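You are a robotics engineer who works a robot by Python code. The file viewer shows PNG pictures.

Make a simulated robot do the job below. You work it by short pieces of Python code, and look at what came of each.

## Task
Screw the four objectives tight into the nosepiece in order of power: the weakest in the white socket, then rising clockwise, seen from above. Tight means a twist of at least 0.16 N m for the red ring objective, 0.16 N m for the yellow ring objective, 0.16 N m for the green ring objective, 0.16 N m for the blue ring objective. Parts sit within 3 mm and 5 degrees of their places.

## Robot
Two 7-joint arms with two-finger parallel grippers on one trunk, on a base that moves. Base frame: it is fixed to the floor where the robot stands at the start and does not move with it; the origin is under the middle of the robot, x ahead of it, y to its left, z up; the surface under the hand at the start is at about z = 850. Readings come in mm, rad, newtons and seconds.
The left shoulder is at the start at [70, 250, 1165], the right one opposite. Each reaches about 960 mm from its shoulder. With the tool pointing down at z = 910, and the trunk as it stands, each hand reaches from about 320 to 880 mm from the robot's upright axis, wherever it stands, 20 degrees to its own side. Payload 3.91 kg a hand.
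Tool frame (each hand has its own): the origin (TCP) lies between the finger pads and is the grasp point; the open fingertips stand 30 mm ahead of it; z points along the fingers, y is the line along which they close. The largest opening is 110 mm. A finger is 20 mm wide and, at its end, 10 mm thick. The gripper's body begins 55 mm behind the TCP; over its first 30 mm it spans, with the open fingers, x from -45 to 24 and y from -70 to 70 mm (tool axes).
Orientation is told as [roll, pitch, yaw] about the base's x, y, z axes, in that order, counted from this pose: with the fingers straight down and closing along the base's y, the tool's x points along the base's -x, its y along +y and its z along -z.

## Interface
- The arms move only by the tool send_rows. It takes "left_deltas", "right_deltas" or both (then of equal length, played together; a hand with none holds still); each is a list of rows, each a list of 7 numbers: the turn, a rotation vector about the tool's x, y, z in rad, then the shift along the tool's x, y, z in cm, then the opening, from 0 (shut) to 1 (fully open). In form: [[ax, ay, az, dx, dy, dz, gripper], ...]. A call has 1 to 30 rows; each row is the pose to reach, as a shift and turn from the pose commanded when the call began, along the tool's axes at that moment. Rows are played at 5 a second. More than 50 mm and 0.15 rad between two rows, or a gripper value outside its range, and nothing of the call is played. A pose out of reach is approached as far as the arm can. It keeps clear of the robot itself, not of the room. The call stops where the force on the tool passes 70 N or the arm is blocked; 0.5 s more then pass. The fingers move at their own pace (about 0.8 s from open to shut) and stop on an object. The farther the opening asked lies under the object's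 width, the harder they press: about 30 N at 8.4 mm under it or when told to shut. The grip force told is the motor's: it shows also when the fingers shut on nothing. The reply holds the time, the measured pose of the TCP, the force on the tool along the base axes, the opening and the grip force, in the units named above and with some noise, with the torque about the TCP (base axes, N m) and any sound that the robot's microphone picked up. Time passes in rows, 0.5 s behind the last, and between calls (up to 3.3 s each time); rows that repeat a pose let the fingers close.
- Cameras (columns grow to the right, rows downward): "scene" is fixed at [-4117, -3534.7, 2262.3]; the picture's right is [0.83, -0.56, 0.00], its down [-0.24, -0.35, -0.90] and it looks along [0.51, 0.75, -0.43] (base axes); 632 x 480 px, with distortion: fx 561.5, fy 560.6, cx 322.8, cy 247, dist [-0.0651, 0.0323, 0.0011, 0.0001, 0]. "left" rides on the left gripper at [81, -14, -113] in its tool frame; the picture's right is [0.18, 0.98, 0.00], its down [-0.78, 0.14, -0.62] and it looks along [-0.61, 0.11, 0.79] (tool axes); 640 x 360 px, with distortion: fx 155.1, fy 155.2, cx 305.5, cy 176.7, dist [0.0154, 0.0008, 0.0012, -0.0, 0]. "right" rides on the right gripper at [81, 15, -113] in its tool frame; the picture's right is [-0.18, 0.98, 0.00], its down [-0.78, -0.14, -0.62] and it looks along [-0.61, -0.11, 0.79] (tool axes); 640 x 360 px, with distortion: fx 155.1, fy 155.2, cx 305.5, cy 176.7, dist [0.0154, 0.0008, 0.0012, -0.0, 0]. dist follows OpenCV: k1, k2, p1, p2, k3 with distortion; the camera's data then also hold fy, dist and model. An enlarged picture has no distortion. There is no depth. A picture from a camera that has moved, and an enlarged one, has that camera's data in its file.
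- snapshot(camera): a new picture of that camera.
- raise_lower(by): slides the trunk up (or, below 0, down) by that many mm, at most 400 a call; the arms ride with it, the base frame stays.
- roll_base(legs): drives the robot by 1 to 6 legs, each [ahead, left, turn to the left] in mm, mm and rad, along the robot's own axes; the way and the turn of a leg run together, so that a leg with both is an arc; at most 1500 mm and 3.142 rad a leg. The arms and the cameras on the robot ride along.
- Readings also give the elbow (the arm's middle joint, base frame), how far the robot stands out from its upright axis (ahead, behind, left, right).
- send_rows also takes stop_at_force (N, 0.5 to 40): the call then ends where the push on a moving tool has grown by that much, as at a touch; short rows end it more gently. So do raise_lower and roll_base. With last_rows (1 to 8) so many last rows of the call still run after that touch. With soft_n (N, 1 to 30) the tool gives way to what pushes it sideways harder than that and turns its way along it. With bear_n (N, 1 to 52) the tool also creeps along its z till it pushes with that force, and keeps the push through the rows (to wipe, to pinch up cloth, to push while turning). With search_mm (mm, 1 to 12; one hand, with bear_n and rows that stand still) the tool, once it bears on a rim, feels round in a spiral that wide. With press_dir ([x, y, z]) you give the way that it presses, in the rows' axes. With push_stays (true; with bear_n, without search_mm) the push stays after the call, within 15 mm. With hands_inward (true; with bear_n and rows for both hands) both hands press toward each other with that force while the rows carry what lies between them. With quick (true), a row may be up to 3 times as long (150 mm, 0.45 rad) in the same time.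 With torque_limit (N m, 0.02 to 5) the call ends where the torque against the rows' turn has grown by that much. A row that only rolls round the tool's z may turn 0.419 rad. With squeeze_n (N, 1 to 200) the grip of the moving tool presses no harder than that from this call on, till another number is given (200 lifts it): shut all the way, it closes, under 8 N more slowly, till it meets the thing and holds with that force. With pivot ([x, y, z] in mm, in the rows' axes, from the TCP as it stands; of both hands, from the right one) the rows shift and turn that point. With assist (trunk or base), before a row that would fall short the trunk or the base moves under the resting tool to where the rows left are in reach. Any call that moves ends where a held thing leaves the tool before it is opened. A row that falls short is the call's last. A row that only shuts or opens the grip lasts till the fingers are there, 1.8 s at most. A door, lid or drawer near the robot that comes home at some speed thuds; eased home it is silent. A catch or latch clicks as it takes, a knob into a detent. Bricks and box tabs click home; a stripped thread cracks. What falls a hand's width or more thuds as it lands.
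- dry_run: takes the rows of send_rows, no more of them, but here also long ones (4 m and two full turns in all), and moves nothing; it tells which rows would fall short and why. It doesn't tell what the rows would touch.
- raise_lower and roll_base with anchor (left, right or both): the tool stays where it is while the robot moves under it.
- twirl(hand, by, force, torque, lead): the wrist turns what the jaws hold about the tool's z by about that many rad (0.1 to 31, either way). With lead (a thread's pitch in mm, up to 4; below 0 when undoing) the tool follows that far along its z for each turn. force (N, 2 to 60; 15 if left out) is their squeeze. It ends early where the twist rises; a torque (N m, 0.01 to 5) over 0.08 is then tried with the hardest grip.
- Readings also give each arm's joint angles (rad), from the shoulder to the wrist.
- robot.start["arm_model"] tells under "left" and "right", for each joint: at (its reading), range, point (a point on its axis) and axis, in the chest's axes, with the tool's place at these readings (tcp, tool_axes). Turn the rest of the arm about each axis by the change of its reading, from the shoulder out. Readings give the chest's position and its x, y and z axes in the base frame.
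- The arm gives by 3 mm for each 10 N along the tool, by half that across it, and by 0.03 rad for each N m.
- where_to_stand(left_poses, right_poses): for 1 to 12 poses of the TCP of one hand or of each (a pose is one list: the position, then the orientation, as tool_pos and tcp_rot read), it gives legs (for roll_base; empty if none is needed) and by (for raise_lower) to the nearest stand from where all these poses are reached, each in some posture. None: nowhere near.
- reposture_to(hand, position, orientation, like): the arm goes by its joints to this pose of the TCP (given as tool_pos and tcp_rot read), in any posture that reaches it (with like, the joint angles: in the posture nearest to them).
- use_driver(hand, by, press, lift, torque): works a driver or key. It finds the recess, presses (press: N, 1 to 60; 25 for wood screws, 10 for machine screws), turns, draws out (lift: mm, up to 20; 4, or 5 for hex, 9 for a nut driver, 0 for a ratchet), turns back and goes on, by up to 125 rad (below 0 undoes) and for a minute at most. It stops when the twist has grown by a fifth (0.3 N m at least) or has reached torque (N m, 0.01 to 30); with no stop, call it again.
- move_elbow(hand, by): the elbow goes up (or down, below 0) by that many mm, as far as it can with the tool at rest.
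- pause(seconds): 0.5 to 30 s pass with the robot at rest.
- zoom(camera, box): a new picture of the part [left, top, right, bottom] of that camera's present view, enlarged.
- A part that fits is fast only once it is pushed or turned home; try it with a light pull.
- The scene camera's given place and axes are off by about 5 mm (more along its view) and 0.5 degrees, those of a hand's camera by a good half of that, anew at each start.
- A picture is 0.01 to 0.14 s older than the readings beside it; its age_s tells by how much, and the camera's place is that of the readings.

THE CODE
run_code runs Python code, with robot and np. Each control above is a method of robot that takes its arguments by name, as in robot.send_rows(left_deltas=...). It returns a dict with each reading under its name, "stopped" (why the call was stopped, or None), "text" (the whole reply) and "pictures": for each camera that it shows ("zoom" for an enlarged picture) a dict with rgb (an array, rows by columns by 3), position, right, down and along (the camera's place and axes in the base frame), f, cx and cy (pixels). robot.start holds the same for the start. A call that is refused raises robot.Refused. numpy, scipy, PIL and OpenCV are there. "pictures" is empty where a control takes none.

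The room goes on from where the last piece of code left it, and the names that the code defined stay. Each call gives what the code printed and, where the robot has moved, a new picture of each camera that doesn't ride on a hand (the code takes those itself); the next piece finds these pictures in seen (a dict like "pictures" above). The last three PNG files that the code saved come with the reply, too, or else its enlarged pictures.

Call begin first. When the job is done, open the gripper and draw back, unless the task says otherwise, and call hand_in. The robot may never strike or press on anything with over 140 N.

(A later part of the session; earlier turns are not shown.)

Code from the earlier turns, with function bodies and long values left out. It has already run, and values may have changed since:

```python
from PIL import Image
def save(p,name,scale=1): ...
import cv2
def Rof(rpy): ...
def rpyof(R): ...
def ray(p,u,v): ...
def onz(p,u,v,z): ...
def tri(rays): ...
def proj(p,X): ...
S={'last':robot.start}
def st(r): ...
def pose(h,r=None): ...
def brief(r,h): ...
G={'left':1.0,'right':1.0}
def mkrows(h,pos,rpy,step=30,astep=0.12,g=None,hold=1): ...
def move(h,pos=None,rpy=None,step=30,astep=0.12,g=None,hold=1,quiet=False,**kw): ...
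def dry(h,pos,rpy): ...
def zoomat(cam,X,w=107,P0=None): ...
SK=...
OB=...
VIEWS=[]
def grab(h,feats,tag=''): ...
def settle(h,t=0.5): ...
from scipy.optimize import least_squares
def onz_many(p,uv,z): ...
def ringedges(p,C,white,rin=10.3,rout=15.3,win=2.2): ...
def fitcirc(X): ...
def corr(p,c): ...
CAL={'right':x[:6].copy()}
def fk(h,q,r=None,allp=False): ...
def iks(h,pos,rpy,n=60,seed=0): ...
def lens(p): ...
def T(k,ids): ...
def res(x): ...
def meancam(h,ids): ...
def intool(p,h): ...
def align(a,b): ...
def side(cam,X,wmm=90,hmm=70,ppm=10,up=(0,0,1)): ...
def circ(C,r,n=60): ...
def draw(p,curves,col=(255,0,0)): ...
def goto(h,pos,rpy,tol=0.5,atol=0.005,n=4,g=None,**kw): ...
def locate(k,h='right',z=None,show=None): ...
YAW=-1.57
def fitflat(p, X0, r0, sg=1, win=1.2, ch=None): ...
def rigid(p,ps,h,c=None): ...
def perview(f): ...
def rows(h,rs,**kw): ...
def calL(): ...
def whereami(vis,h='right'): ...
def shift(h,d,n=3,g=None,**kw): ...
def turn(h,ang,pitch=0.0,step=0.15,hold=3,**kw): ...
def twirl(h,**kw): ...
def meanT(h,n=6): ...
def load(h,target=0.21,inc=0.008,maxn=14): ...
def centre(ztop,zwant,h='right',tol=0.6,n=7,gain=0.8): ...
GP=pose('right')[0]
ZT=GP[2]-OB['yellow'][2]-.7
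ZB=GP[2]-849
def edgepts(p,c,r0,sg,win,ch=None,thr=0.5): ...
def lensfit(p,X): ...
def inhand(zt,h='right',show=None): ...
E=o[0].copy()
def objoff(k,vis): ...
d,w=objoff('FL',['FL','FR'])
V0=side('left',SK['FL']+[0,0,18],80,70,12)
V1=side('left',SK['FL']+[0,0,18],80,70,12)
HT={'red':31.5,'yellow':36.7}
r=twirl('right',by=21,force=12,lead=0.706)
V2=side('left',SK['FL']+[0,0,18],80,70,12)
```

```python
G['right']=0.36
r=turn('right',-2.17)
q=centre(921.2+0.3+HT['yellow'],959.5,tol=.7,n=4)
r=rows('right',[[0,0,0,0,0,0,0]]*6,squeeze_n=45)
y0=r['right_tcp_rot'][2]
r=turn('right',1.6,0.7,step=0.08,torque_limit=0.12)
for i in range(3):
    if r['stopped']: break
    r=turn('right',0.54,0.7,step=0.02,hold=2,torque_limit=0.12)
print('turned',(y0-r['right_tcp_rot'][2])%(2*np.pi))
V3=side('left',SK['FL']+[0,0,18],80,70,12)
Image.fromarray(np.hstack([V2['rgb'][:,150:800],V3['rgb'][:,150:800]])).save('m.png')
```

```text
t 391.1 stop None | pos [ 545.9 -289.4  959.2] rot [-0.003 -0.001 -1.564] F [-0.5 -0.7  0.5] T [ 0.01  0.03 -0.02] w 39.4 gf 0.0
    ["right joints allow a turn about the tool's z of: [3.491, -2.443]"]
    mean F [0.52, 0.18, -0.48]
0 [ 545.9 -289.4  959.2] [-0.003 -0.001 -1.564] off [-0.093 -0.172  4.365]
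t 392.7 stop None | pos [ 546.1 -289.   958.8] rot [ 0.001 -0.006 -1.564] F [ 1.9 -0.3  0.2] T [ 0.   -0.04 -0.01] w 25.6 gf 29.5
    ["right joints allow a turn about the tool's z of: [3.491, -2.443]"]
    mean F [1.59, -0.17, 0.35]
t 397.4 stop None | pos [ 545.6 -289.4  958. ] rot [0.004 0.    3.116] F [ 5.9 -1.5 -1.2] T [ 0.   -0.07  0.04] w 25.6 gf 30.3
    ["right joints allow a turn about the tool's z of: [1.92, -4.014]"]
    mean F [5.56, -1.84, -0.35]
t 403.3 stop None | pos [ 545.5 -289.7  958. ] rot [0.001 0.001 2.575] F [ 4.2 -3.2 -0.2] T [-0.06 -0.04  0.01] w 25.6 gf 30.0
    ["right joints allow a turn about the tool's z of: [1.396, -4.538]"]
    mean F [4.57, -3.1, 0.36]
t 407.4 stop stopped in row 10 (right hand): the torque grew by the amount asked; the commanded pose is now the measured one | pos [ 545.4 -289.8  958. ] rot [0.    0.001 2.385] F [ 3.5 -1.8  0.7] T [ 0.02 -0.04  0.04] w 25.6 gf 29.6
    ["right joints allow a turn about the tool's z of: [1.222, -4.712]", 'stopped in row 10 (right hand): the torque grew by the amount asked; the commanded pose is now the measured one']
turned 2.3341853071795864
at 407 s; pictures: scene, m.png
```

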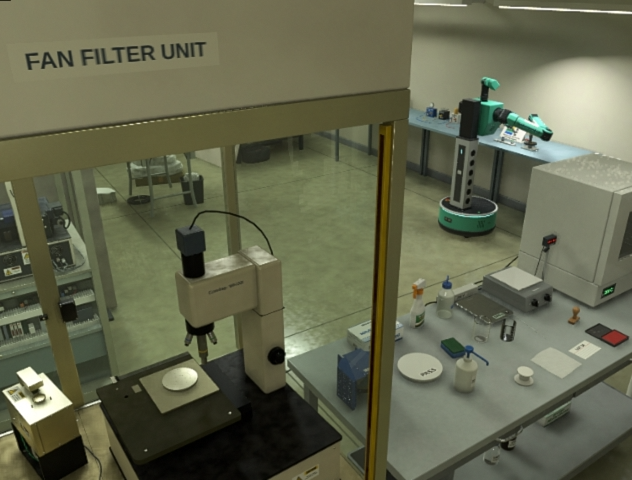

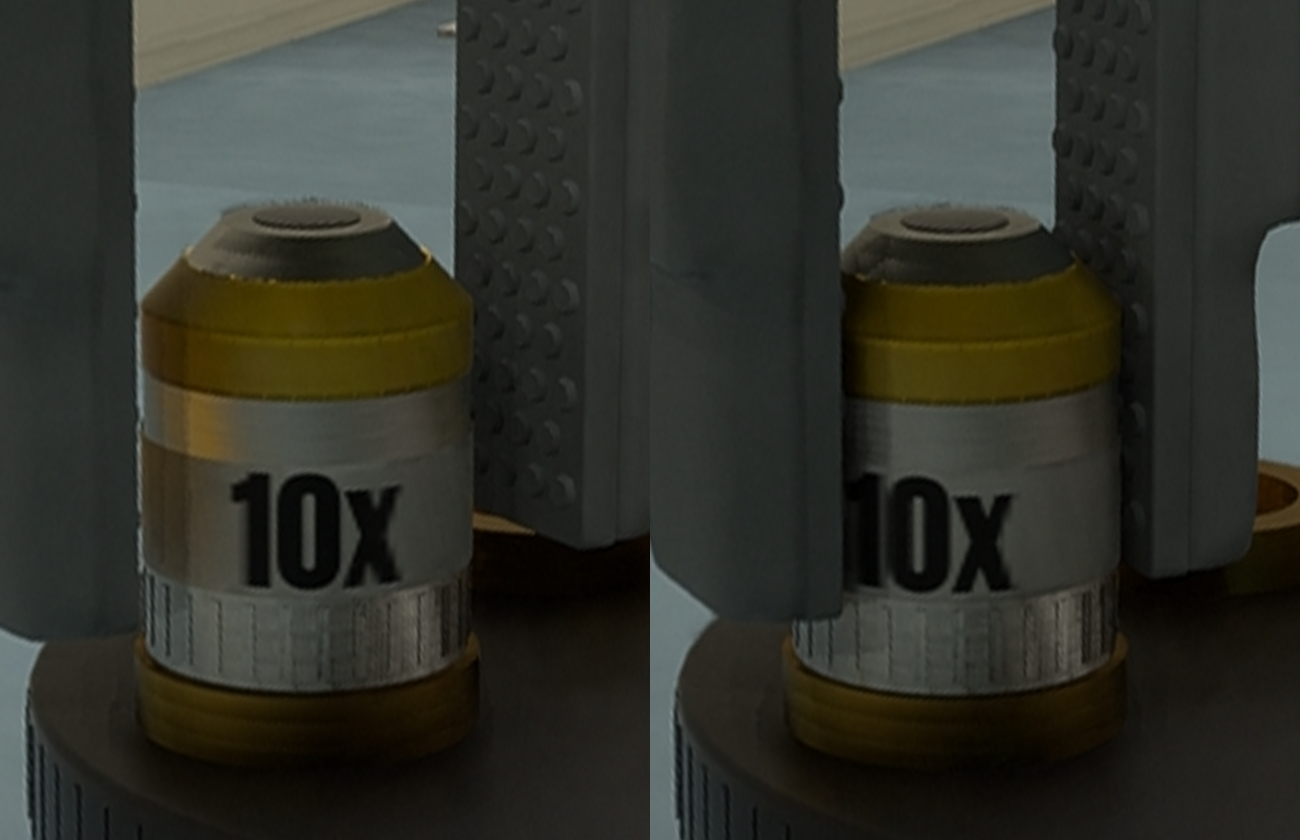

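```python
tot=load('right',0.26,0.01,25)
print(meanT('right',6))
V4=side('left',SK['FL']+[0,0,18],80,70,12)
Image.fromarray(np.hstack([V3['rgb'][:,150:800],V4['rgb'][:,150:800]])).save('m.png')
```

```text
0.01 yaw 2.384 Tz 0.153 F [ 3.1  -1.3   1.25] []
0.02 yaw 2.373 Tz 0.177 F [ 0.6 -3.8 -0.4] []
0.03 yaw 2.363 Tz 0.183 F [ 1.4  -4.15  0.8 ] []
0.04 yaw 2.354 Tz 0.157 F [ 1.45 -3.5  -0.3 ] []
0.05 yaw 2.345 Tz 0.193 F [-1.3  -2.05  0.45] []
0.06 yaw 2.333 Tz 0.2 F [ 0.2  -2.95 -0.15] []
0.07 yaw 2.325 Tz 0.213 F [ 0.55 -3.85 -0.6 ] []
0.08 yaw 2.312 Tz 0.213 F [ 0.25 -3.6  -0.2 ] []
0.09 yaw 2.305 Tz 0.22 F [ 0.3  -3.95  0.25] []
0.1 yaw 2.292 Tz 0.207 F [-0.55 -3.9  -0.45] []
0.11 yaw 2.29 Tz 0.213 F [-1.05  0.95  0.05] []
0.12 yaw 2.278 Tz 0.22 F [-0.55  1.9   0.05] []
0.13 yaw 2.267 Tz 0.223 F [ 2.25 -0.5   0.8 ] []
0.14 yaw 2.256 Tz 0.24 F [ 2.25 -0.9   0.25] []
0.15 yaw 2.245 Tz 0.243 F [ 0.9  -3.15  0.65] []
0.16 yaw 2.235 Tz 0.237 F [ 2.2  -1.25 -0.45] []
0.17 yaw 2.224 Tz 0.22 F [ 3.5  -0.65 -0.2 ] []
0.18 yaw 2.213 Tz 0.24 F [-1.15  1.95  0.2 ] []
0.19 yaw 2.204 Tz 0.237 F [-0.8   2.35 -0.5 ] []
0.2 yaw 2.202 Tz 0.183 F [-1.2   2.35  0.15] []
0.21 yaw 2.188 Tz 0.27 F [-1.75  1.65  0.35] []
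(array([-0.03 , -0.018,  0.232]), array([-1.117,  2.117, -0.4  ]))
at 443 s; pictures: scene, m.png
```

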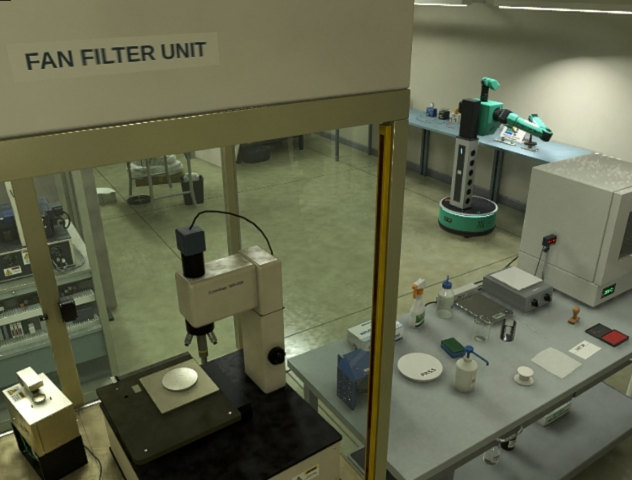

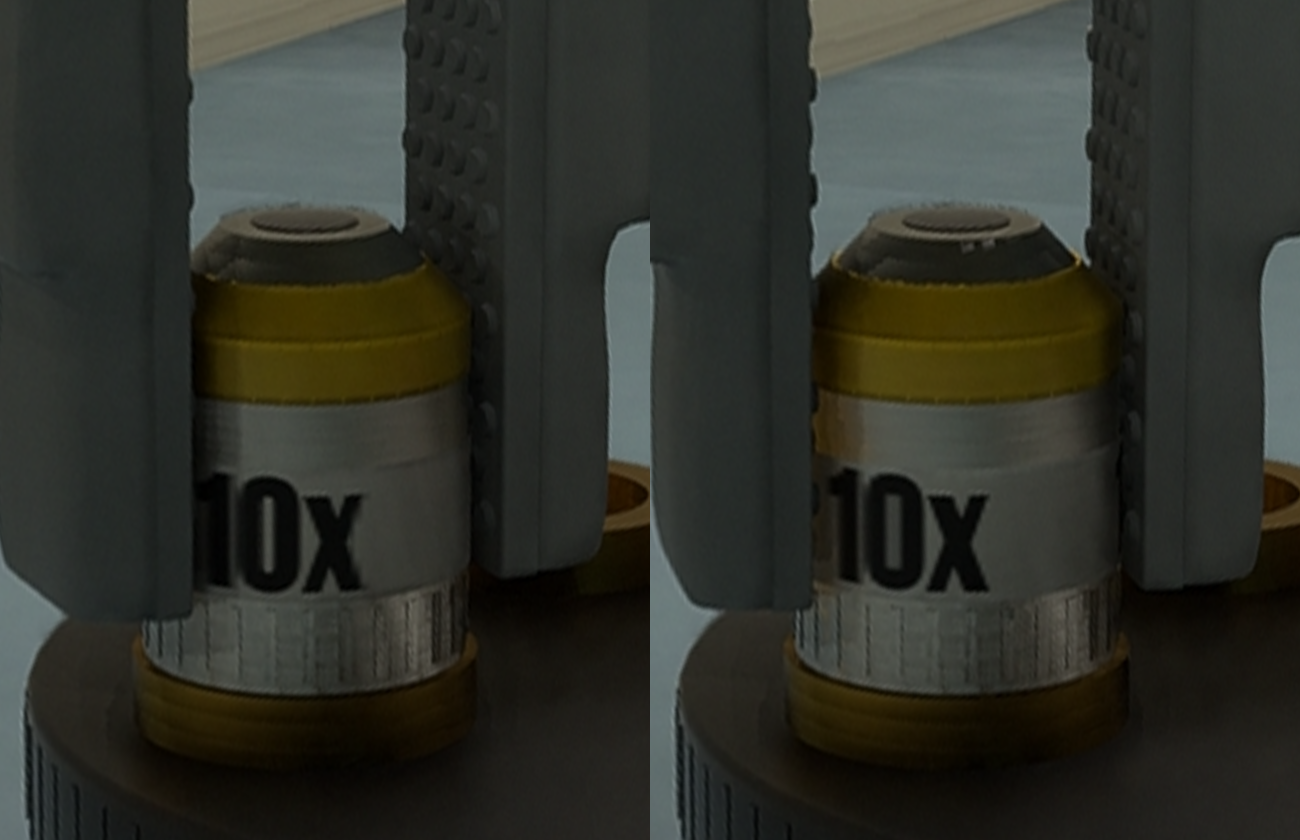

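```python
r=turn('right',0.05,step=0.017,hold=1)
print(meanT('right',4))
r=turn('right',-0.01,hold=1)
r=rows('right',[[0,0,0,0,0,0,0.37]]*4)
V5=side('left',SK['FL']+[0,0,18],80,70,12)
r=rows('right',[[0,0,0,0,0,-d,0.37] for d in (0.5,1.5,3,5,7,7)])
r=turn('right',-2.55,step=0.2)
r=st(robot.move_elbow(hand='right',by=150));brief(r,'right');print(r['right_elbow'],r['right_joint angles'])
v=side('left',[518,-316,935],130,80,9);save(v,'z1.png')
Image.fromarray(np.hstack([V4['rgb'][:,150:800],V5['rgb'][:,150:800]])).save('m.png')
```

```text
t 443.9 stop None | pos [ 545.1 -289.7  958. ] rot [-0.002 -0.001  2.142] F [ 2.5 -0.5 -0.5] T [-0.03  0.    0.3 ] w 25.6 gf 30.0
    ["right joints allow a turn about the tool's z of: [1.047, -5.061]"]
(array([-0.06 , -0.043,  0.268]), array([ 2.2, -0.4,  0.2]))
t 446.6 stop None | pos [ 545.1 -289.7  958. ] rot [-0.003  0.002  2.141] F [ 2.1 -0.5 -0.2] T [-0.05 -0.05  0.04] w 25.6 gf 29.9
    ["right joints allow a turn about the tool's z of: [1.047, -5.061]"]
t 448.3 stop None | pos [ 544.  -288.4  957.9] rot [-0.003  0.     2.141] F [ 0.7  0.3 -0.3] T [-0.02  0.01 -0.03] w 40.8 gf 0.0
    ["right joints allow a turn about the tool's z of: [1.047, -5.061]"]
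    mean F [0.39, 0.02, -0.31]
t 449.7 stop None | pos [ 544.9 -287.9 1027.3] rot [-0.003  0.001  2.14 ] F [-0.3  0.1  0.2] T [0.   0.01 0.  ] w 40.8 gf 0.1
    ["right joints allow a turn about the tool's z of: [0.873, -5.061]"]
t 453.3 stop None | pos [ 544.5 -290.  1027.7] rot [-0.001 -0.004 -1.593] F [-0.2  0.1  0.6] T [-0.02  0.01 -0.01] w 40.8 gf 0.0
    ["right joints allow a turn about the tool's z of: [3.491, -2.443]"]
    mean F [-0.12, 0.0, -0.07]
t 455.1 stop None | pos [ 544.4 -290.1 1027.7] rot [-0.001 -0.003 -1.595] F [ 0.4 -0.1  0.1] T [ 0.03 -0.02  0.  ] w 40.8 gf 0.1
[349.8, -601.5, 1174.9] [1.436, 1.124, -1.339, 2.204, -1.557, 1.696, -0.471]
at 455 s; pictures: scene, z1.png, m.png
```

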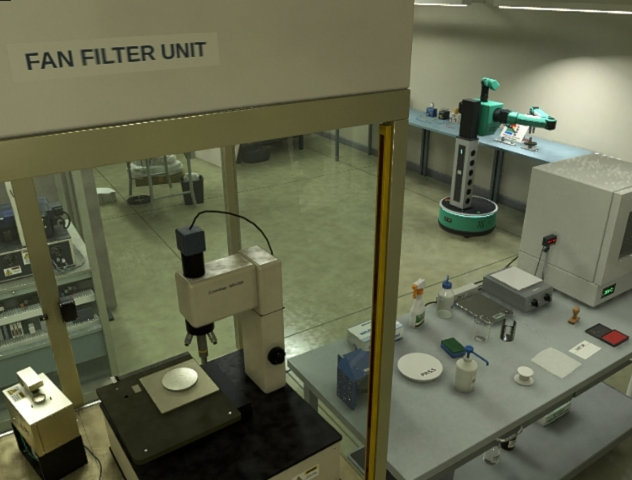

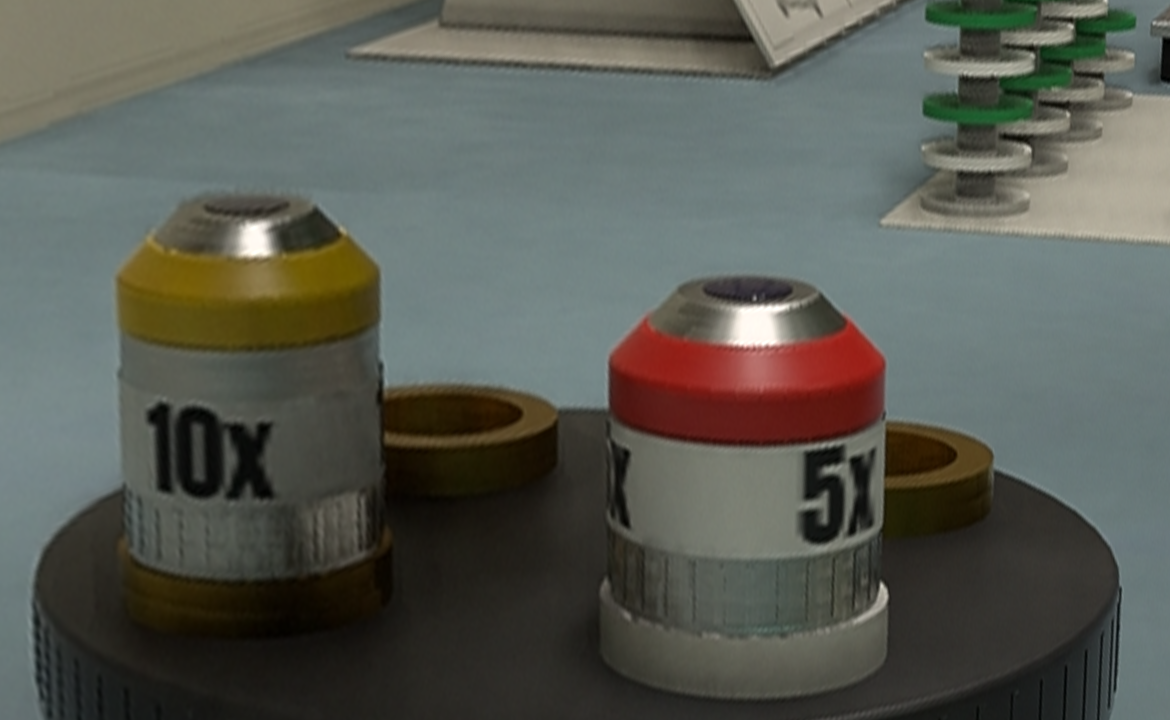

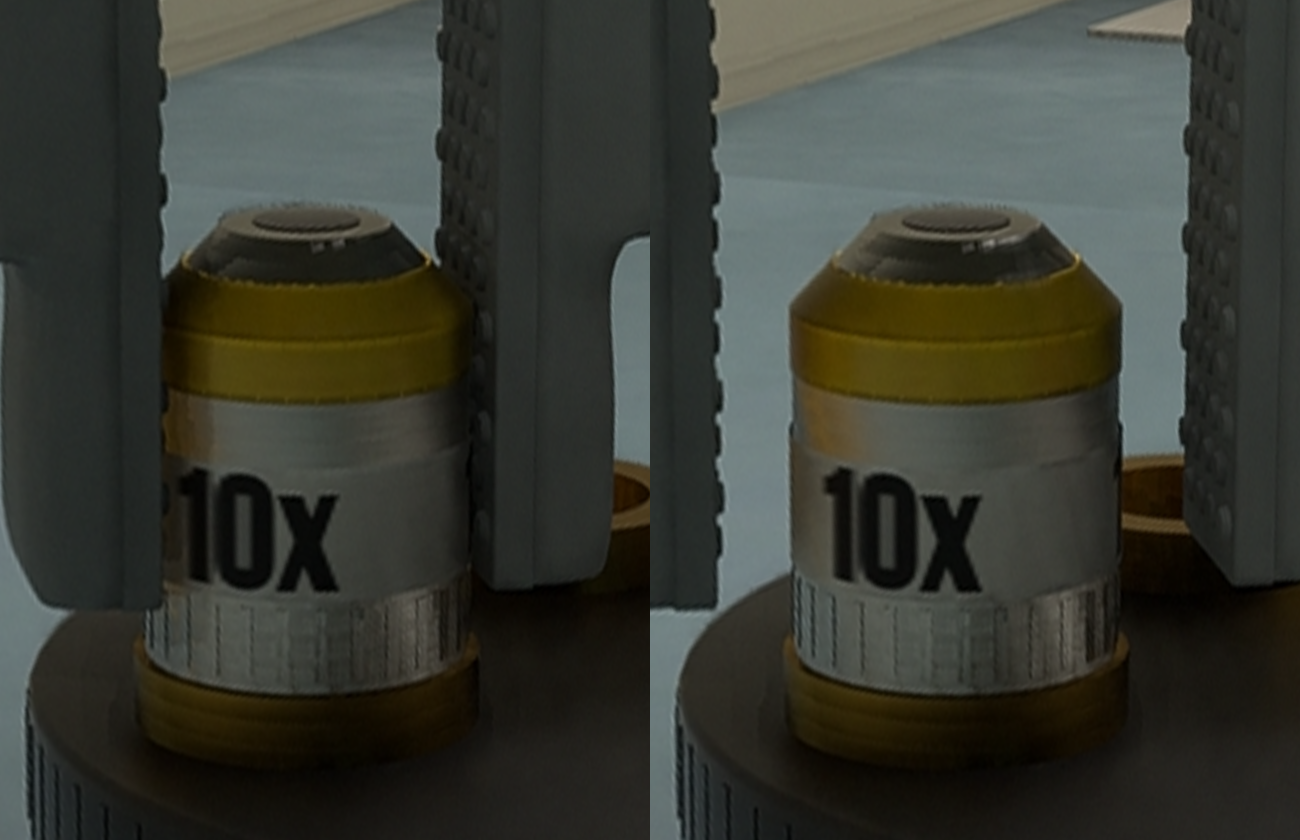

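```python
LOBS=([546,-49.5,990],[0.03,-0.72,-0.5])
move('left',[546,-30,1100],[0.03,-0.6,-0.4],hold=0)
dry('left',[580,330,1130],[0,-0.2,0])
r=move('left',[580,330,1130],[0,-0.2,0],hold=1);print(r['left_elbow'],r['left_joint angles'])
dry('right',[502.6,-114,1000],[0,0,YAW])
```

```text
t 456.5 stop None | pos [ 543.3  -28.5 1096.8] rot [ 0.03  -0.599 -0.403] F [-0.4  0.5 -0.5] T [-0.03  0.01 -0.01] w 109.8 gf 0.0
every row is in reach
t 460.4 stop None | pos [ 578.5  328.4 1132.6] rot [-0.002 -0.2    0.006] F [-0.3  0.1  0.6] T [-0.01  0.02  0.03] w 109.8 gf 0.1
[317.2, 616.0, 1233.1] [1.813, 1.19, -1.475, 2.133, -1.485, 1.677, -2.19]
every row is in reach
at 460 s; pictures: scene
```

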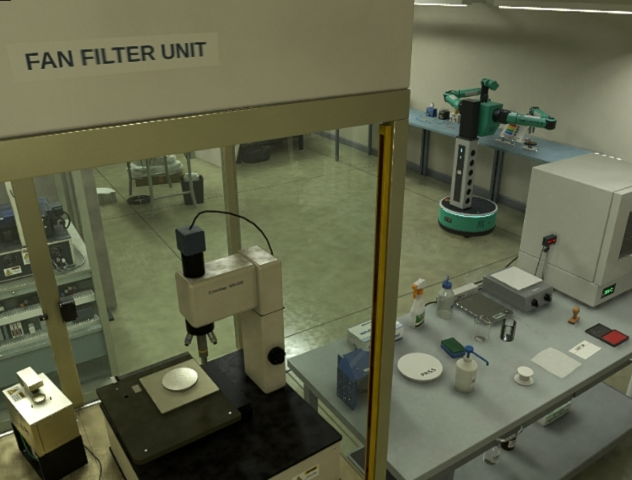

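```python
N3=len(VIEWS);f2={k:OB[k] for k in('green','blue')}
move('right',[503,-114,1020],[0,0,YAW],hold=0,g=0.6)
for pos,yaw in [([503,-114,960],YAW),([503,-114,960],0),([504,8,960],0),([504,8,960],YAW),([504,-40,960],-3.0)]:
    r=move('right',pos,[0,0,yaw],hold=3)
    if r['stopped']: break
    settle('right');V=grab('right',f2);print(V['z'].keys(),r['right_elbow'])
for k in f2:
    rs=[]
    for V in VIEWS[N3:]:
        if k in V['z']:
            p=corr(V['z'][k],CAL['right']);l=lens(p)
            if l is None: continue
            X=onz(p,*l[0],OB[k][2]+.7)
            if np.linalg.norm(X-OB[k])>12: print('far',k,X);continue
            o=lensfit(p,X);print(k,o)
            if o[1]<.1:
                X=np.r_[o[0][:2],X[2]];d=X-p['position'];rs.append((p['position'],d/np.linalg.norm(d)))
    X,e=tri(rs);print(k,X,e);f2[k]=X
ims=[np.hstack([cv2.resize(V['z'][k]['rgb'],(480,270)) if k in V['z'] else np.zeros((270,480,3),np.uint8) for k in ['green','blue']]) for V in VIEWS[N3:]]
Image.fromarray(np.vstack(ims)).save('m.png')
```

```text
t 463.0 stop None | pos [ 502.7 -112.3 1020.5] rot [ 0.004 -0.003 -1.575] F [ 0.4  1.2 -0.2] T [ 0.04 -0.02  0.  ] w 65.4 gf 0.1
t 464.2 stop None | pos [ 503.5 -114.2  959.2] rot [ 0.002 -0.001 -1.567] F [ 0.7 -0.5 -0.6] T [-0.02  0.02  0.  ] w 65.4 gf 0.1
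dict_keys(['green']) [475.8, -482.9, 1126.4]
t 468.2 stop None | pos [ 503.4 -116.6  958.6] rot [0.003 0.006 0.001] F [ 0.1 -0.7 -0.2] T [ 0.02  0.   -0.01] w 65.4 gf 0.1
dict_keys(['green', 'blue']) [473.9, -489.1, 1145.0]
t 470.6 stop None | pos [503.8   7.8 960.1] rot [ 0.002 -0.007 -0.004] F [ 0.2 -0.7  0.3] T [ 0.01  0.02 -0.01] w 65.4 gf 0.1
dict_keys(['green', 'blue']) [540.0, -360.3, 1134.6]
t 474.5 stop None | pos [504.7   9.8 960.1] rot [-0.006  0.    -1.565] F [ 0.2 -0.2  0.2] T [ 0.02  0.04 -0.06] w 65.4 gf 0.1
dict_keys(['green', 'blue']) [531.2, -360.7, 1108.5]
t 478.1 stop None | pos [503.2 -40.4 961.4] rot [ 0.    -0.003 -3.   ] F [0.5 0.5 0.5] T [ 0.03 -0.01 -0.04] w 65.4 gf 0.0
dict_keys(['green', 'blue']) [512.1, -407.5, 1100.6]
green (array([ 501.165, -117.251,    4.432]), 0.030058260332222364, 82)
green (array([ 502.074, -116.224,    4.396]), 0.017491875536919554, 90)
green (array([ 502.713, -118.232,    4.436]), 0.033750896147674236, 90)
green (array([ 501.122, -116.524,    4.386]), 0.019268385518111497, 90)
green [ 501.569 -116.199  905.099] [0.26, 0.32, 0.45, 0.5]
blue (array([505.449,   4.849,   4.453]), 0.023904709131090662, 90)
blue (array([506.306,   3.225,   4.469]), 0.018800782078799205, 90)
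blue (array([504.198,   2.054,   4.41 ]), 0.03391198940085083, 90)
blue (array([503.862,   4.085,   4.426]), 0.02108103040435294, 90)
blue [504.699   3.43  908.7  ] [0.36, 0.4, 0.3, 0.26]
at 479 s; pictures: scene, m.png
```

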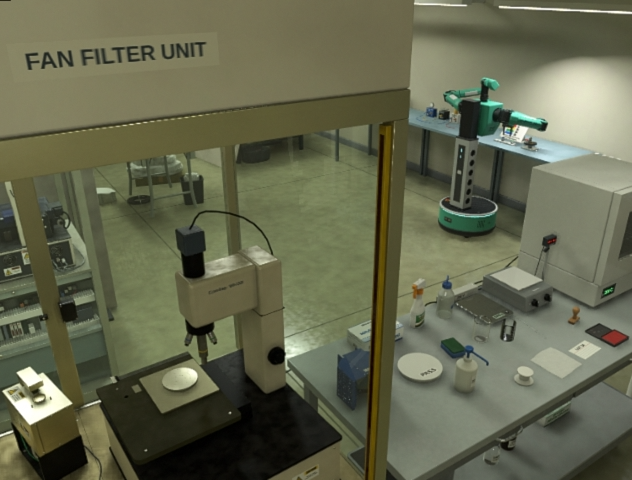

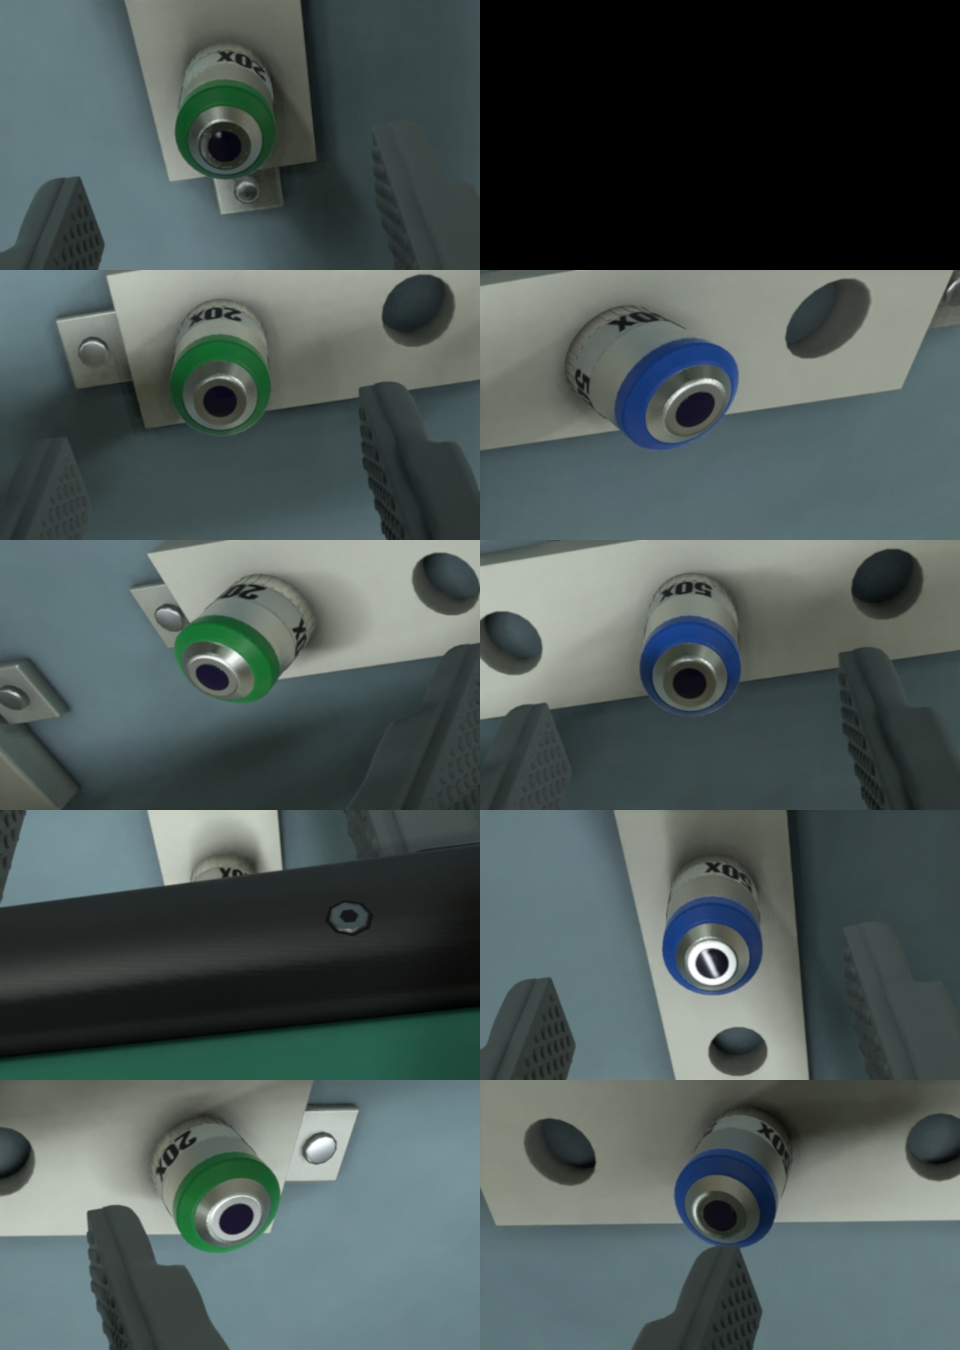

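```python
for k in f2: OB[k]=f2[k]-[0,0,.7]
def rz(i,k,u,v): return ray(corr(VIEWS[N3+i]['z'][k],CAL['right']),u/.75,v/.75*358/360)
print(tri([rz(1,'green',418,312-270),rz(2,'green',447,583-540),rz(2,'blue',511-480,643-540),rz(3,'blue',737-480,1051-810),rz(4,'green',0,1155-1080)][:4]))
print(tri([rz(0,'green',170,181),rz(1,'green',107,275-270),rz(2,'green',147,553-540),rz(4,'green',270,1233-1080)]))
move('right',[501.6,-116.2,960],[0,0,YAW],hold=2)
r=move('right',[501.6,-116.2,920],[0,0,YAW],step=8,hold=3,stop_at_force=6)
q=centre(OB['green'][2],920,tol=1,n=3)
```

```text
(array([503.024, -56.001, 863.817]), [0.29, 0.07, 0.62, 0.36])
(array([ 476.074, -145.13 ,  863.962]), [0.3, 0.47, 0.25, 0.19])
t 481.5 stop None | pos [ 501.5 -115.4  960. ] rot [ 0.001 -0.002 -1.57 ] F [ 0.8 -0.7  0.6] T [-0.01 -0.02 -0.02] w 65.4 gf 0.1
t 483.9 stop None | pos [ 502.  -116.2  919.3] rot [ 0.001 -0.001 -1.574] F [0.2 0.8 0.9] T [0.02 0.02 0.  ] w 65.4 gf 0.1
0 [ 502.  -116.2  919.3] [ 0.001 -0.001 -1.574] off [1.04  0.92  4.401]
1 [ 501.6 -115.3  920.3] [ 0.002 -0.002 -1.573] off [-0.017  0.001  4.417]
at 485 s; pictures: scene, 675_zoom.png, 678_zoom.png
```

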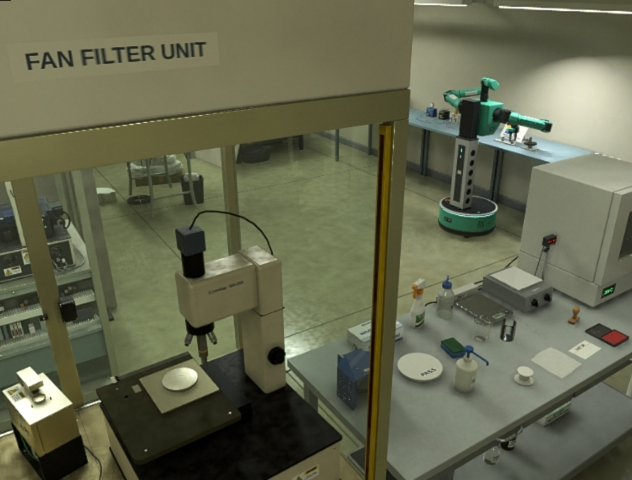

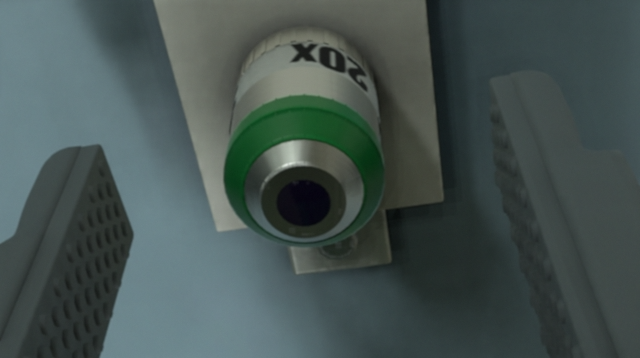

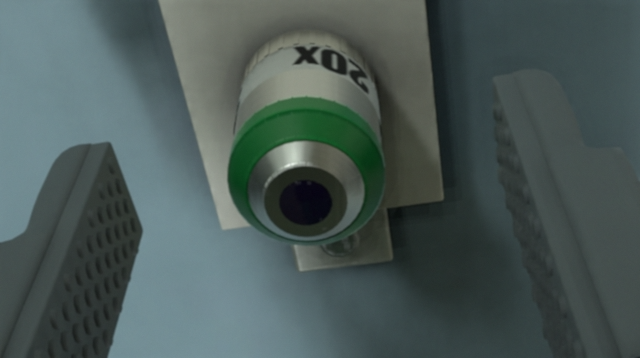

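```python
HT['green']=41.2;HT['blue']=44.8
def pick(k):
    global GP,ZT,ZB,E
    p,R=pose('right');dz=p[2]-902.5
    r=rows('right',[[0,0,0,0,0,t/10,G['right']] for t in list(np.linspace(0,dz,6)[1:])+[dz]*2],stop_at_force=6)
    q=centre(OB[k][2],902.5,tol=.6,n=6)
    r=rows('right',[[0,0,0,0,0,0,0.36]]*2)
    r=rows('right',[[0,0,0,0,0,0,0]]*5,squeeze_n=20)
    GP=pose('right')[0];ZT=GP[2]-OB[k][2]-.7;ZB=GP[2]-859;print(ZT,ZB,inhand(ZT)[0])
    r=rows('right',[[0,0,0,0,0,-d,0] for d in (0.1,0.2,0.4,0.6,0.9,1.3,2,2)],stop_at_force=12)
    if r['stopped']: return
    r=rows('right',[[0,0,0,0,0,-d,0] for d in (1,3,5,7,9,10,10)])
    o=inhand(ZT,show='z1.png')[0];print(o);E=o[0].copy()
pick('green')
```

```text
t 486.4 stop None | pos [ 502.5 -114.4  903. ] rot [ 0.002 -0.002 -1.573] F [ 0.7  0.  -0.9] T [-0.03 -0.01  0.03] w 65.4 gf 0.2
    ["right joints allow a turn about the tool's z of: [3.142, -2.967]"]
    mean F [0.19, 0.14, 0.23]
0 [ 502.5 -114.4  903. ] [ 0.002 -0.002 -1.573] off [-1.976 -0.22   4.458]
1 [ 502.4 -115.2  900.7] [ 0.004 -0.002 -1.574] off [1.881 0.467 4.392]
2 [ 503.2 -114.5  902.2] [-0.006  0.001 -1.574] off [ 0.773 -0.014  4.39 ]
3 [ 502.1 -114.4  904.1] [ 0.005  0.003 -1.572] off [-0.681  0.653  4.448]
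4 [ 503.5 -114.6  901.8] [ 0.005  0.003 -1.572] off [0.438 0.102 4.42 ]
t 490.8 stop None | pos [ 504.  -114.8  902.1] rot [ 0.003  0.004 -1.574] F [ 0.2  0.4 -0.1] T [-0.03 -0.02 -0.03] w 39.8 gf 0.1
    ["right joints allow a turn about the tool's z of: [3.142, -2.967]"]
    mean F [-0.18, -0.49, -0.08]
t 492.6 stop None | pos [ 503.5 -114.3  901.7] rot [ 0.     0.001 -1.572] F [0.1 0.  0.8] T [ 0.02 -0.03  0.  ] w 26.4 gf 18.2
    ["right joints allow a turn about the tool's z of: [3.142, -2.967]"]
    mean F [-0.21, -0.05, 0.11]
-3.399412510274897 42.700000000000045 (array([0.43 , 0.232, 4.41 ]), 0.019501572400093092, 90)
t 494.4 stop None | pos [ 504.4 -114.3  922. ] rot [ 0.     0.001 -1.572] F [ 0.7 -0.3 -0.5] T [ 0.   -0.01  0.01] w 26.4 gf 17.6
    ["right joints allow a turn about the tool's z of: [3.142, -2.967]"]
t 496.3 stop None | pos [ 503.4 -115.6 1020.7] rot [ 0.     0.001 -1.572] F [ 0.3 -0.6 -1. ] T [ 0.04 -0.04  0.01] w 26.4 gf 17.6
    ["right joints allow a turn about the tool's z of: [2.967, -2.967]"]
(array([0.424, 0.231, 4.408]), 0.019519294465377257, 89)
at 496 s; pictures: scene, z1.png
```

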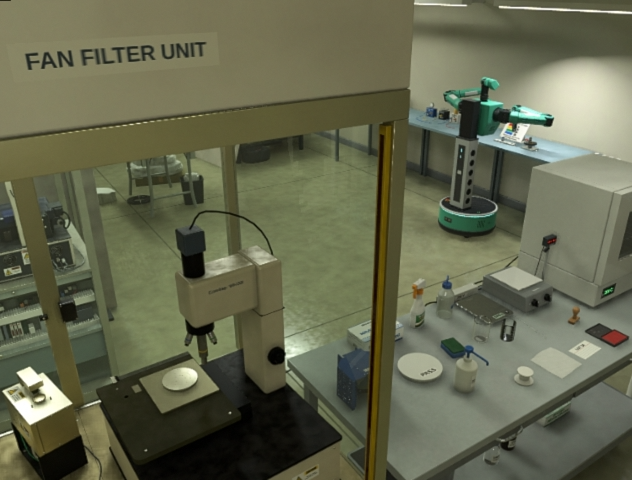

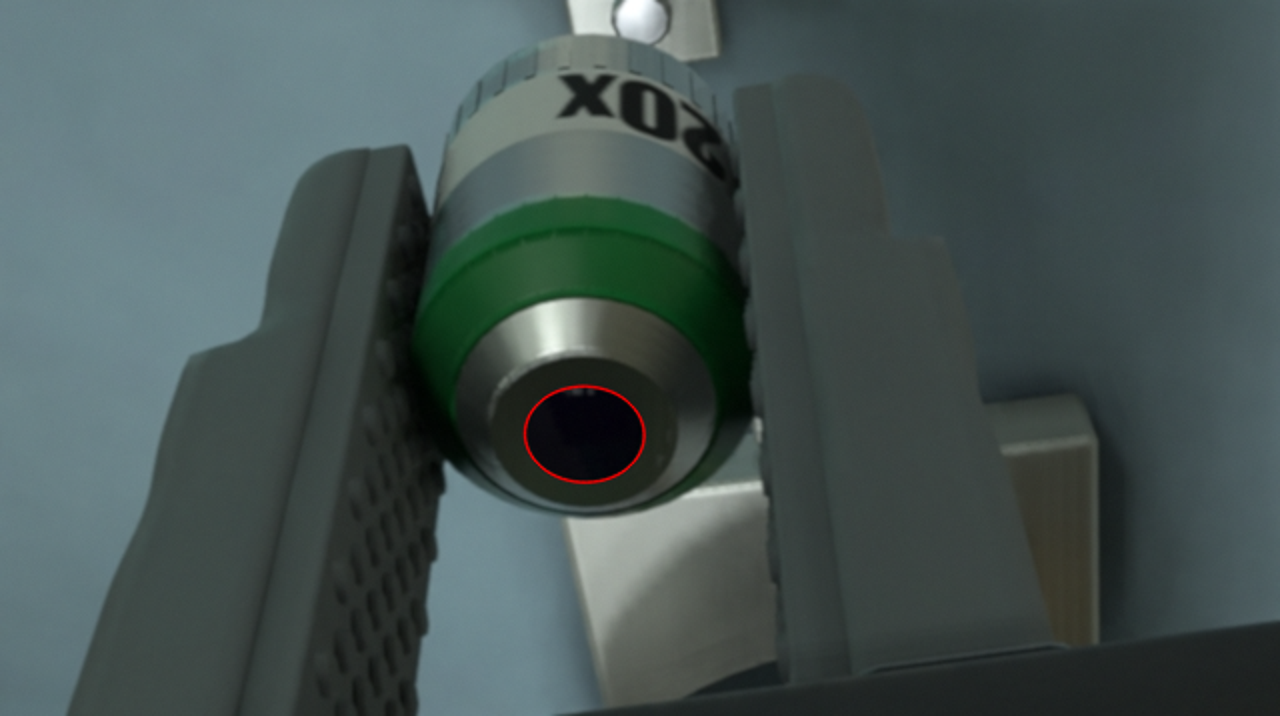

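```python
move('right',[543.5,-344,1020],[0,0,YAW],hold=1)
r=st(robot.move_elbow(hand='right',by=110));print(r['right_elbow'])
move('right',[543.5,-344,921.2+ZB+10],[0,0,YAW],hold=3,step=10)
move('left',[520,-20,1100],[0.03,-0.6,-0.4],hold=0)
r=move('left',[510,-49.5,990],[0.03,-0.72,-0.42],hold=2,step=20);print(r['left_elbow'],r['left_joint angles'])
settle('right')
TOP={'W':921.2+HT['red'],'FL':921.2+HT['yellow']}
def refs(socks,tops,h='right',show=None):
    ps=pose(h);P0=robot.snapshot(camera=h)['pictures'][h];out={}
    for k in tops:
        X=np.r_[SK[k][:2],TOP[k]+.7];p=rigid(zoomat(h,X,107,P0),ps,h)
        try:
            o=lensfit(p,X);out[k]=(X[:2]-o[0][:2],round(o[0][2],2),round(o[1],2),o[2])
        except Exception as e: out[k]=None
    for k in socks:
        X=SK[k]+[0,0,.7];p=rigid(zoomat(h,X,107,P0),ps,h);e,c=ringedges(p,X,k=='W',rin=10.13,rout=14.55,win=1.6)
        Ps=[(onz_many(p,e[n],X[2]),10.133 if n=='in' else 14.553) for n in e if e[n] is not None]
        if not Ps: out[k]=None;continue
        f=lambda q:np.concatenate([np.hypot(P_[:,0]-q[0],P_[:,1]-q[1])-r_ for P_,r_ in Ps])
        s=least_squares(f,c[:2],loss='cauchy',f_scale=.1);out[k]=(X[:2]-s.x,round(float(np.median(np.abs(s.fun))),2),len(s.fun))
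    return out
print(pose('right')[0],refs(['FR','NR'],['W','FL']))
v=side('left',SK['FR']+[0,0,22],80,75,12);save(v,'z1.png')
z=zoomat('right',SK['FR']+[-20,25,10],260);save(z,'z2.png',2)
```

```text
t 499.1 stop None | pos [ 544.  -344.5 1021.9] rot [ 0.     0.001 -1.572] F [ 0.  -0.7 -1. ] T [ 0.03 -0.01 -0.03] w 26.4 gf 18.0
[299.0, -625.9, 1180.0]
t 502.5 stop None | pos [ 544.  -342.4  972. ] rot [ 0.     0.001 -1.572] F [-1.   0.  -1.1] T [ 0.   -0.01  0.01] w 26.4 gf 17.7
t 506.1 stop None | pos [ 518.9  -19.1 1097.8] rot [ 0.031 -0.605 -0.401] F [ 0.1  0.4 -0.2] T [-0.02 -0.04 -0.01] w 109.8 gf 0.2
t 507.8 stop None | pos [512.3 -48.6 993.3] rot [ 0.032 -0.714 -0.423] F [0.8 1.4 0.1] T [0.02 0.01 0.02] w 109.8 gf 0.1
[550.9, 330.2, 1199.4] [1.581, 0.243, -1.78, 2.307, -2.416, 1.532, -1.408]
[ 544.4 -342.9  971.7] {'W': (array([-0.296, -0.93 ]), np.float64(4.38), 0.01, 90), 'FL': (array([-0.106, -1.093]), np.float64(4.41), 0.03, 90), 'FR': (array([-0.048, -0.935]), 0.09, 69), 'NR': (array([-0.236, -0.94 ]), 0.03, 144)}
at 508 s; pictures: scene, z1.png, z2.png
```

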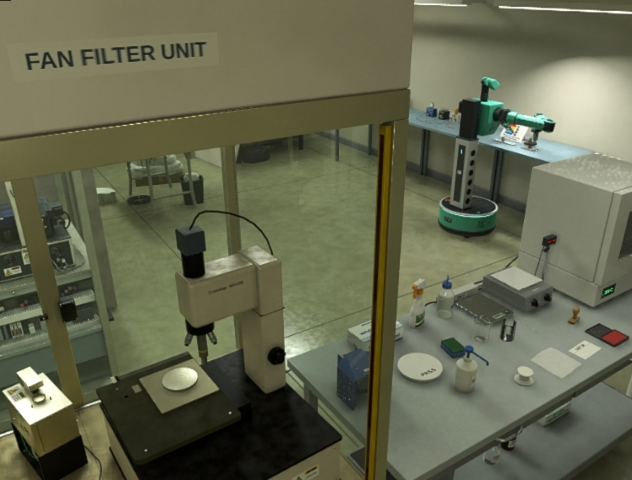

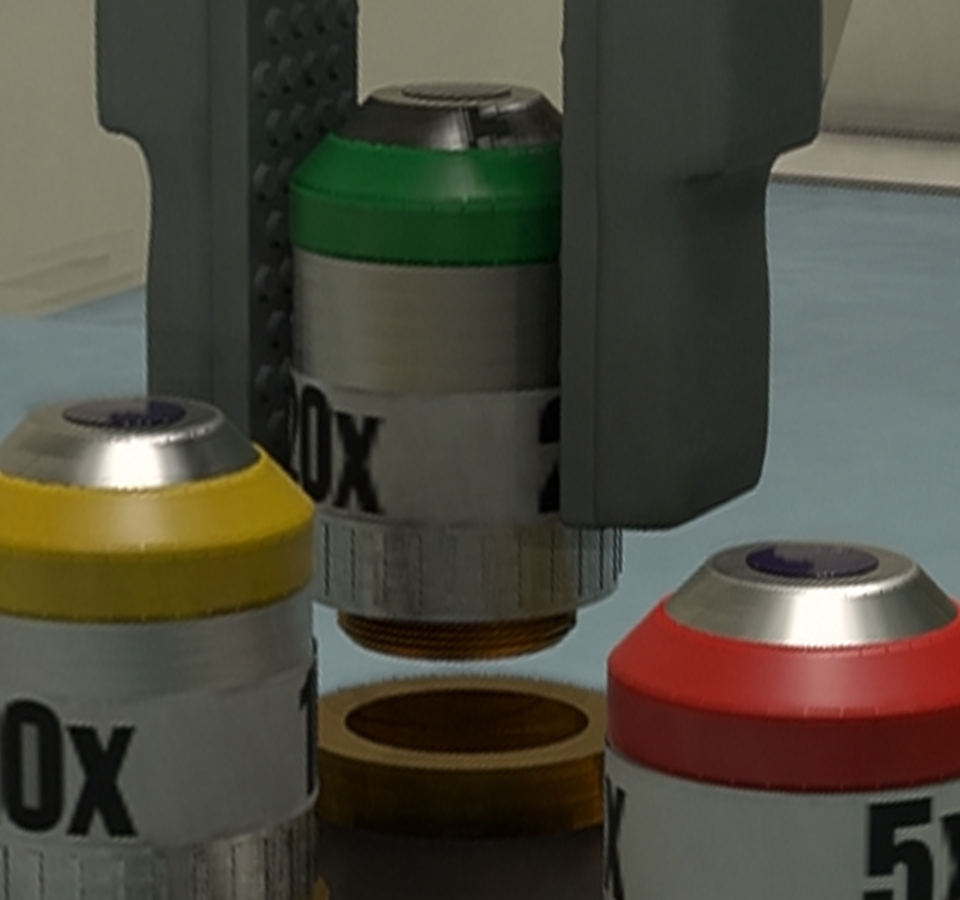

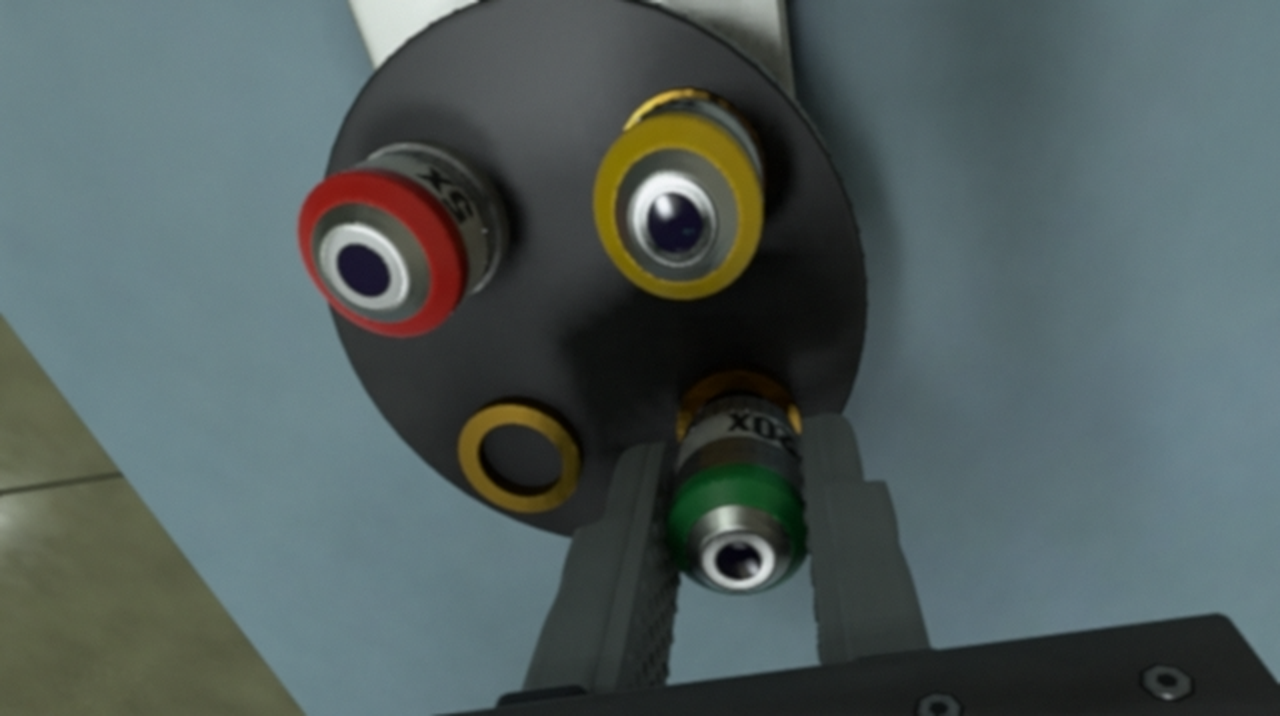

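```python
def objoff2(k,socks,tops):
    o=refs(socks,tops);c=np.median([v[0] for v in o.values() if v is not None and v[-2]<.12],0)
    p,R=pose('right');return p+np.r_[c,0]+R@np.array([E[0],E[1],ZB])-SK[k]
def insert(k,socks,tops):
    for i in range(5):
        d=objoff2(k,socks,tops);print('off',d)
        if np.hypot(*d[:2])<.55 and d[2]<4.5: break
        r=shift('right',[-d[0]*.8,-d[1]*.8,min(0,3-d[2])],4,stop_at_force=5)
        if r['stopped']: return
    else: d=objoff2(k,socks,tops);print('off',d)
    if np.hypot(*d[:2])<1:
        r=rows('right',[[0,0,0,0,0,t/10,0] for t in np.arange(.5,d[2]+4,0.5)],stop_at_force=3)
        r=settle('right',1);print(r['right_mean force']);print(objoff2(k,socks,tops))
insert('FR',['NR'],['W','FL'])
V0=side('left',SK['FR']+[0,0,22],80,75,12);save(V0,'z1.png')
```

```text
off [0.885 0.339 7.816]
t 509.9 stop None | pos [ 543.6 -345.6  968.4] rot [ 0.     0.004 -1.572] F [ 0.2 -0.9 -0.6] T [0.02 0.06 0.01] w 26.4 gf 17.8
    ["right joints allow a turn about the tool's z of: [3.665, -2.269]"]
    mean F [-0.09, -0.06, -1.38]
off [ 0.193 -0.389  4.516]
t 510.9 stop None | pos [ 542.1 -343.9  966. ] rot [ 0.     0.004 -1.572] F [ 0.   0.1 -0.8] T [ 0.03  0.   -0.01] w 26.4 gf 18.2
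    ["right joints allow a turn about the tool's z of: [3.665, -2.269]"]
    mean F [-0.18, 0.03, -1.08]
off [-1.012  0.101  2.116]
t 511.9 stop None | pos [ 542.2 -344.   966. ] rot [ 0.     0.004 -1.572] F [-0.3  0.3 -1.9] T [-0.01  0.03  0.01] w 26.4 gf 17.8
    ["right joints allow a turn about the tool's z of: [3.665, -2.269]"]
    mean F [0.16, 0.08, -1.02]
off [-0.977  0.072  2.116]
t 512.9 stop None | pos [ 543.  -344.6  967.9] rot [ 0.     0.004 -1.572] F [ 0.5  0.  -1.3] T [0.   0.01 0.01] w 26.4 gf 18.3
    ["right joints allow a turn about the tool's z of: [3.665, -2.269]"]
    mean F [-0.21, 0.0, -1.49]
off [ 0.736 -0.653  4.016]
t 513.9 stop None | pos [ 541.9 -344.1  964. ] rot [ 0.003  0.002 -1.572] F [ 2.5 -0.5 -2.1] T [ 0.   -0.06  0.01] w 26.3 gf 17.0
    ["right joints allow a turn about the tool's z of: [3.665, -2.269]"]
    mean F [2.07, -0.18, -1.17]
off [-0.955 -0.446  0.115]
at 514 s; pictures: scene, z1.png
```

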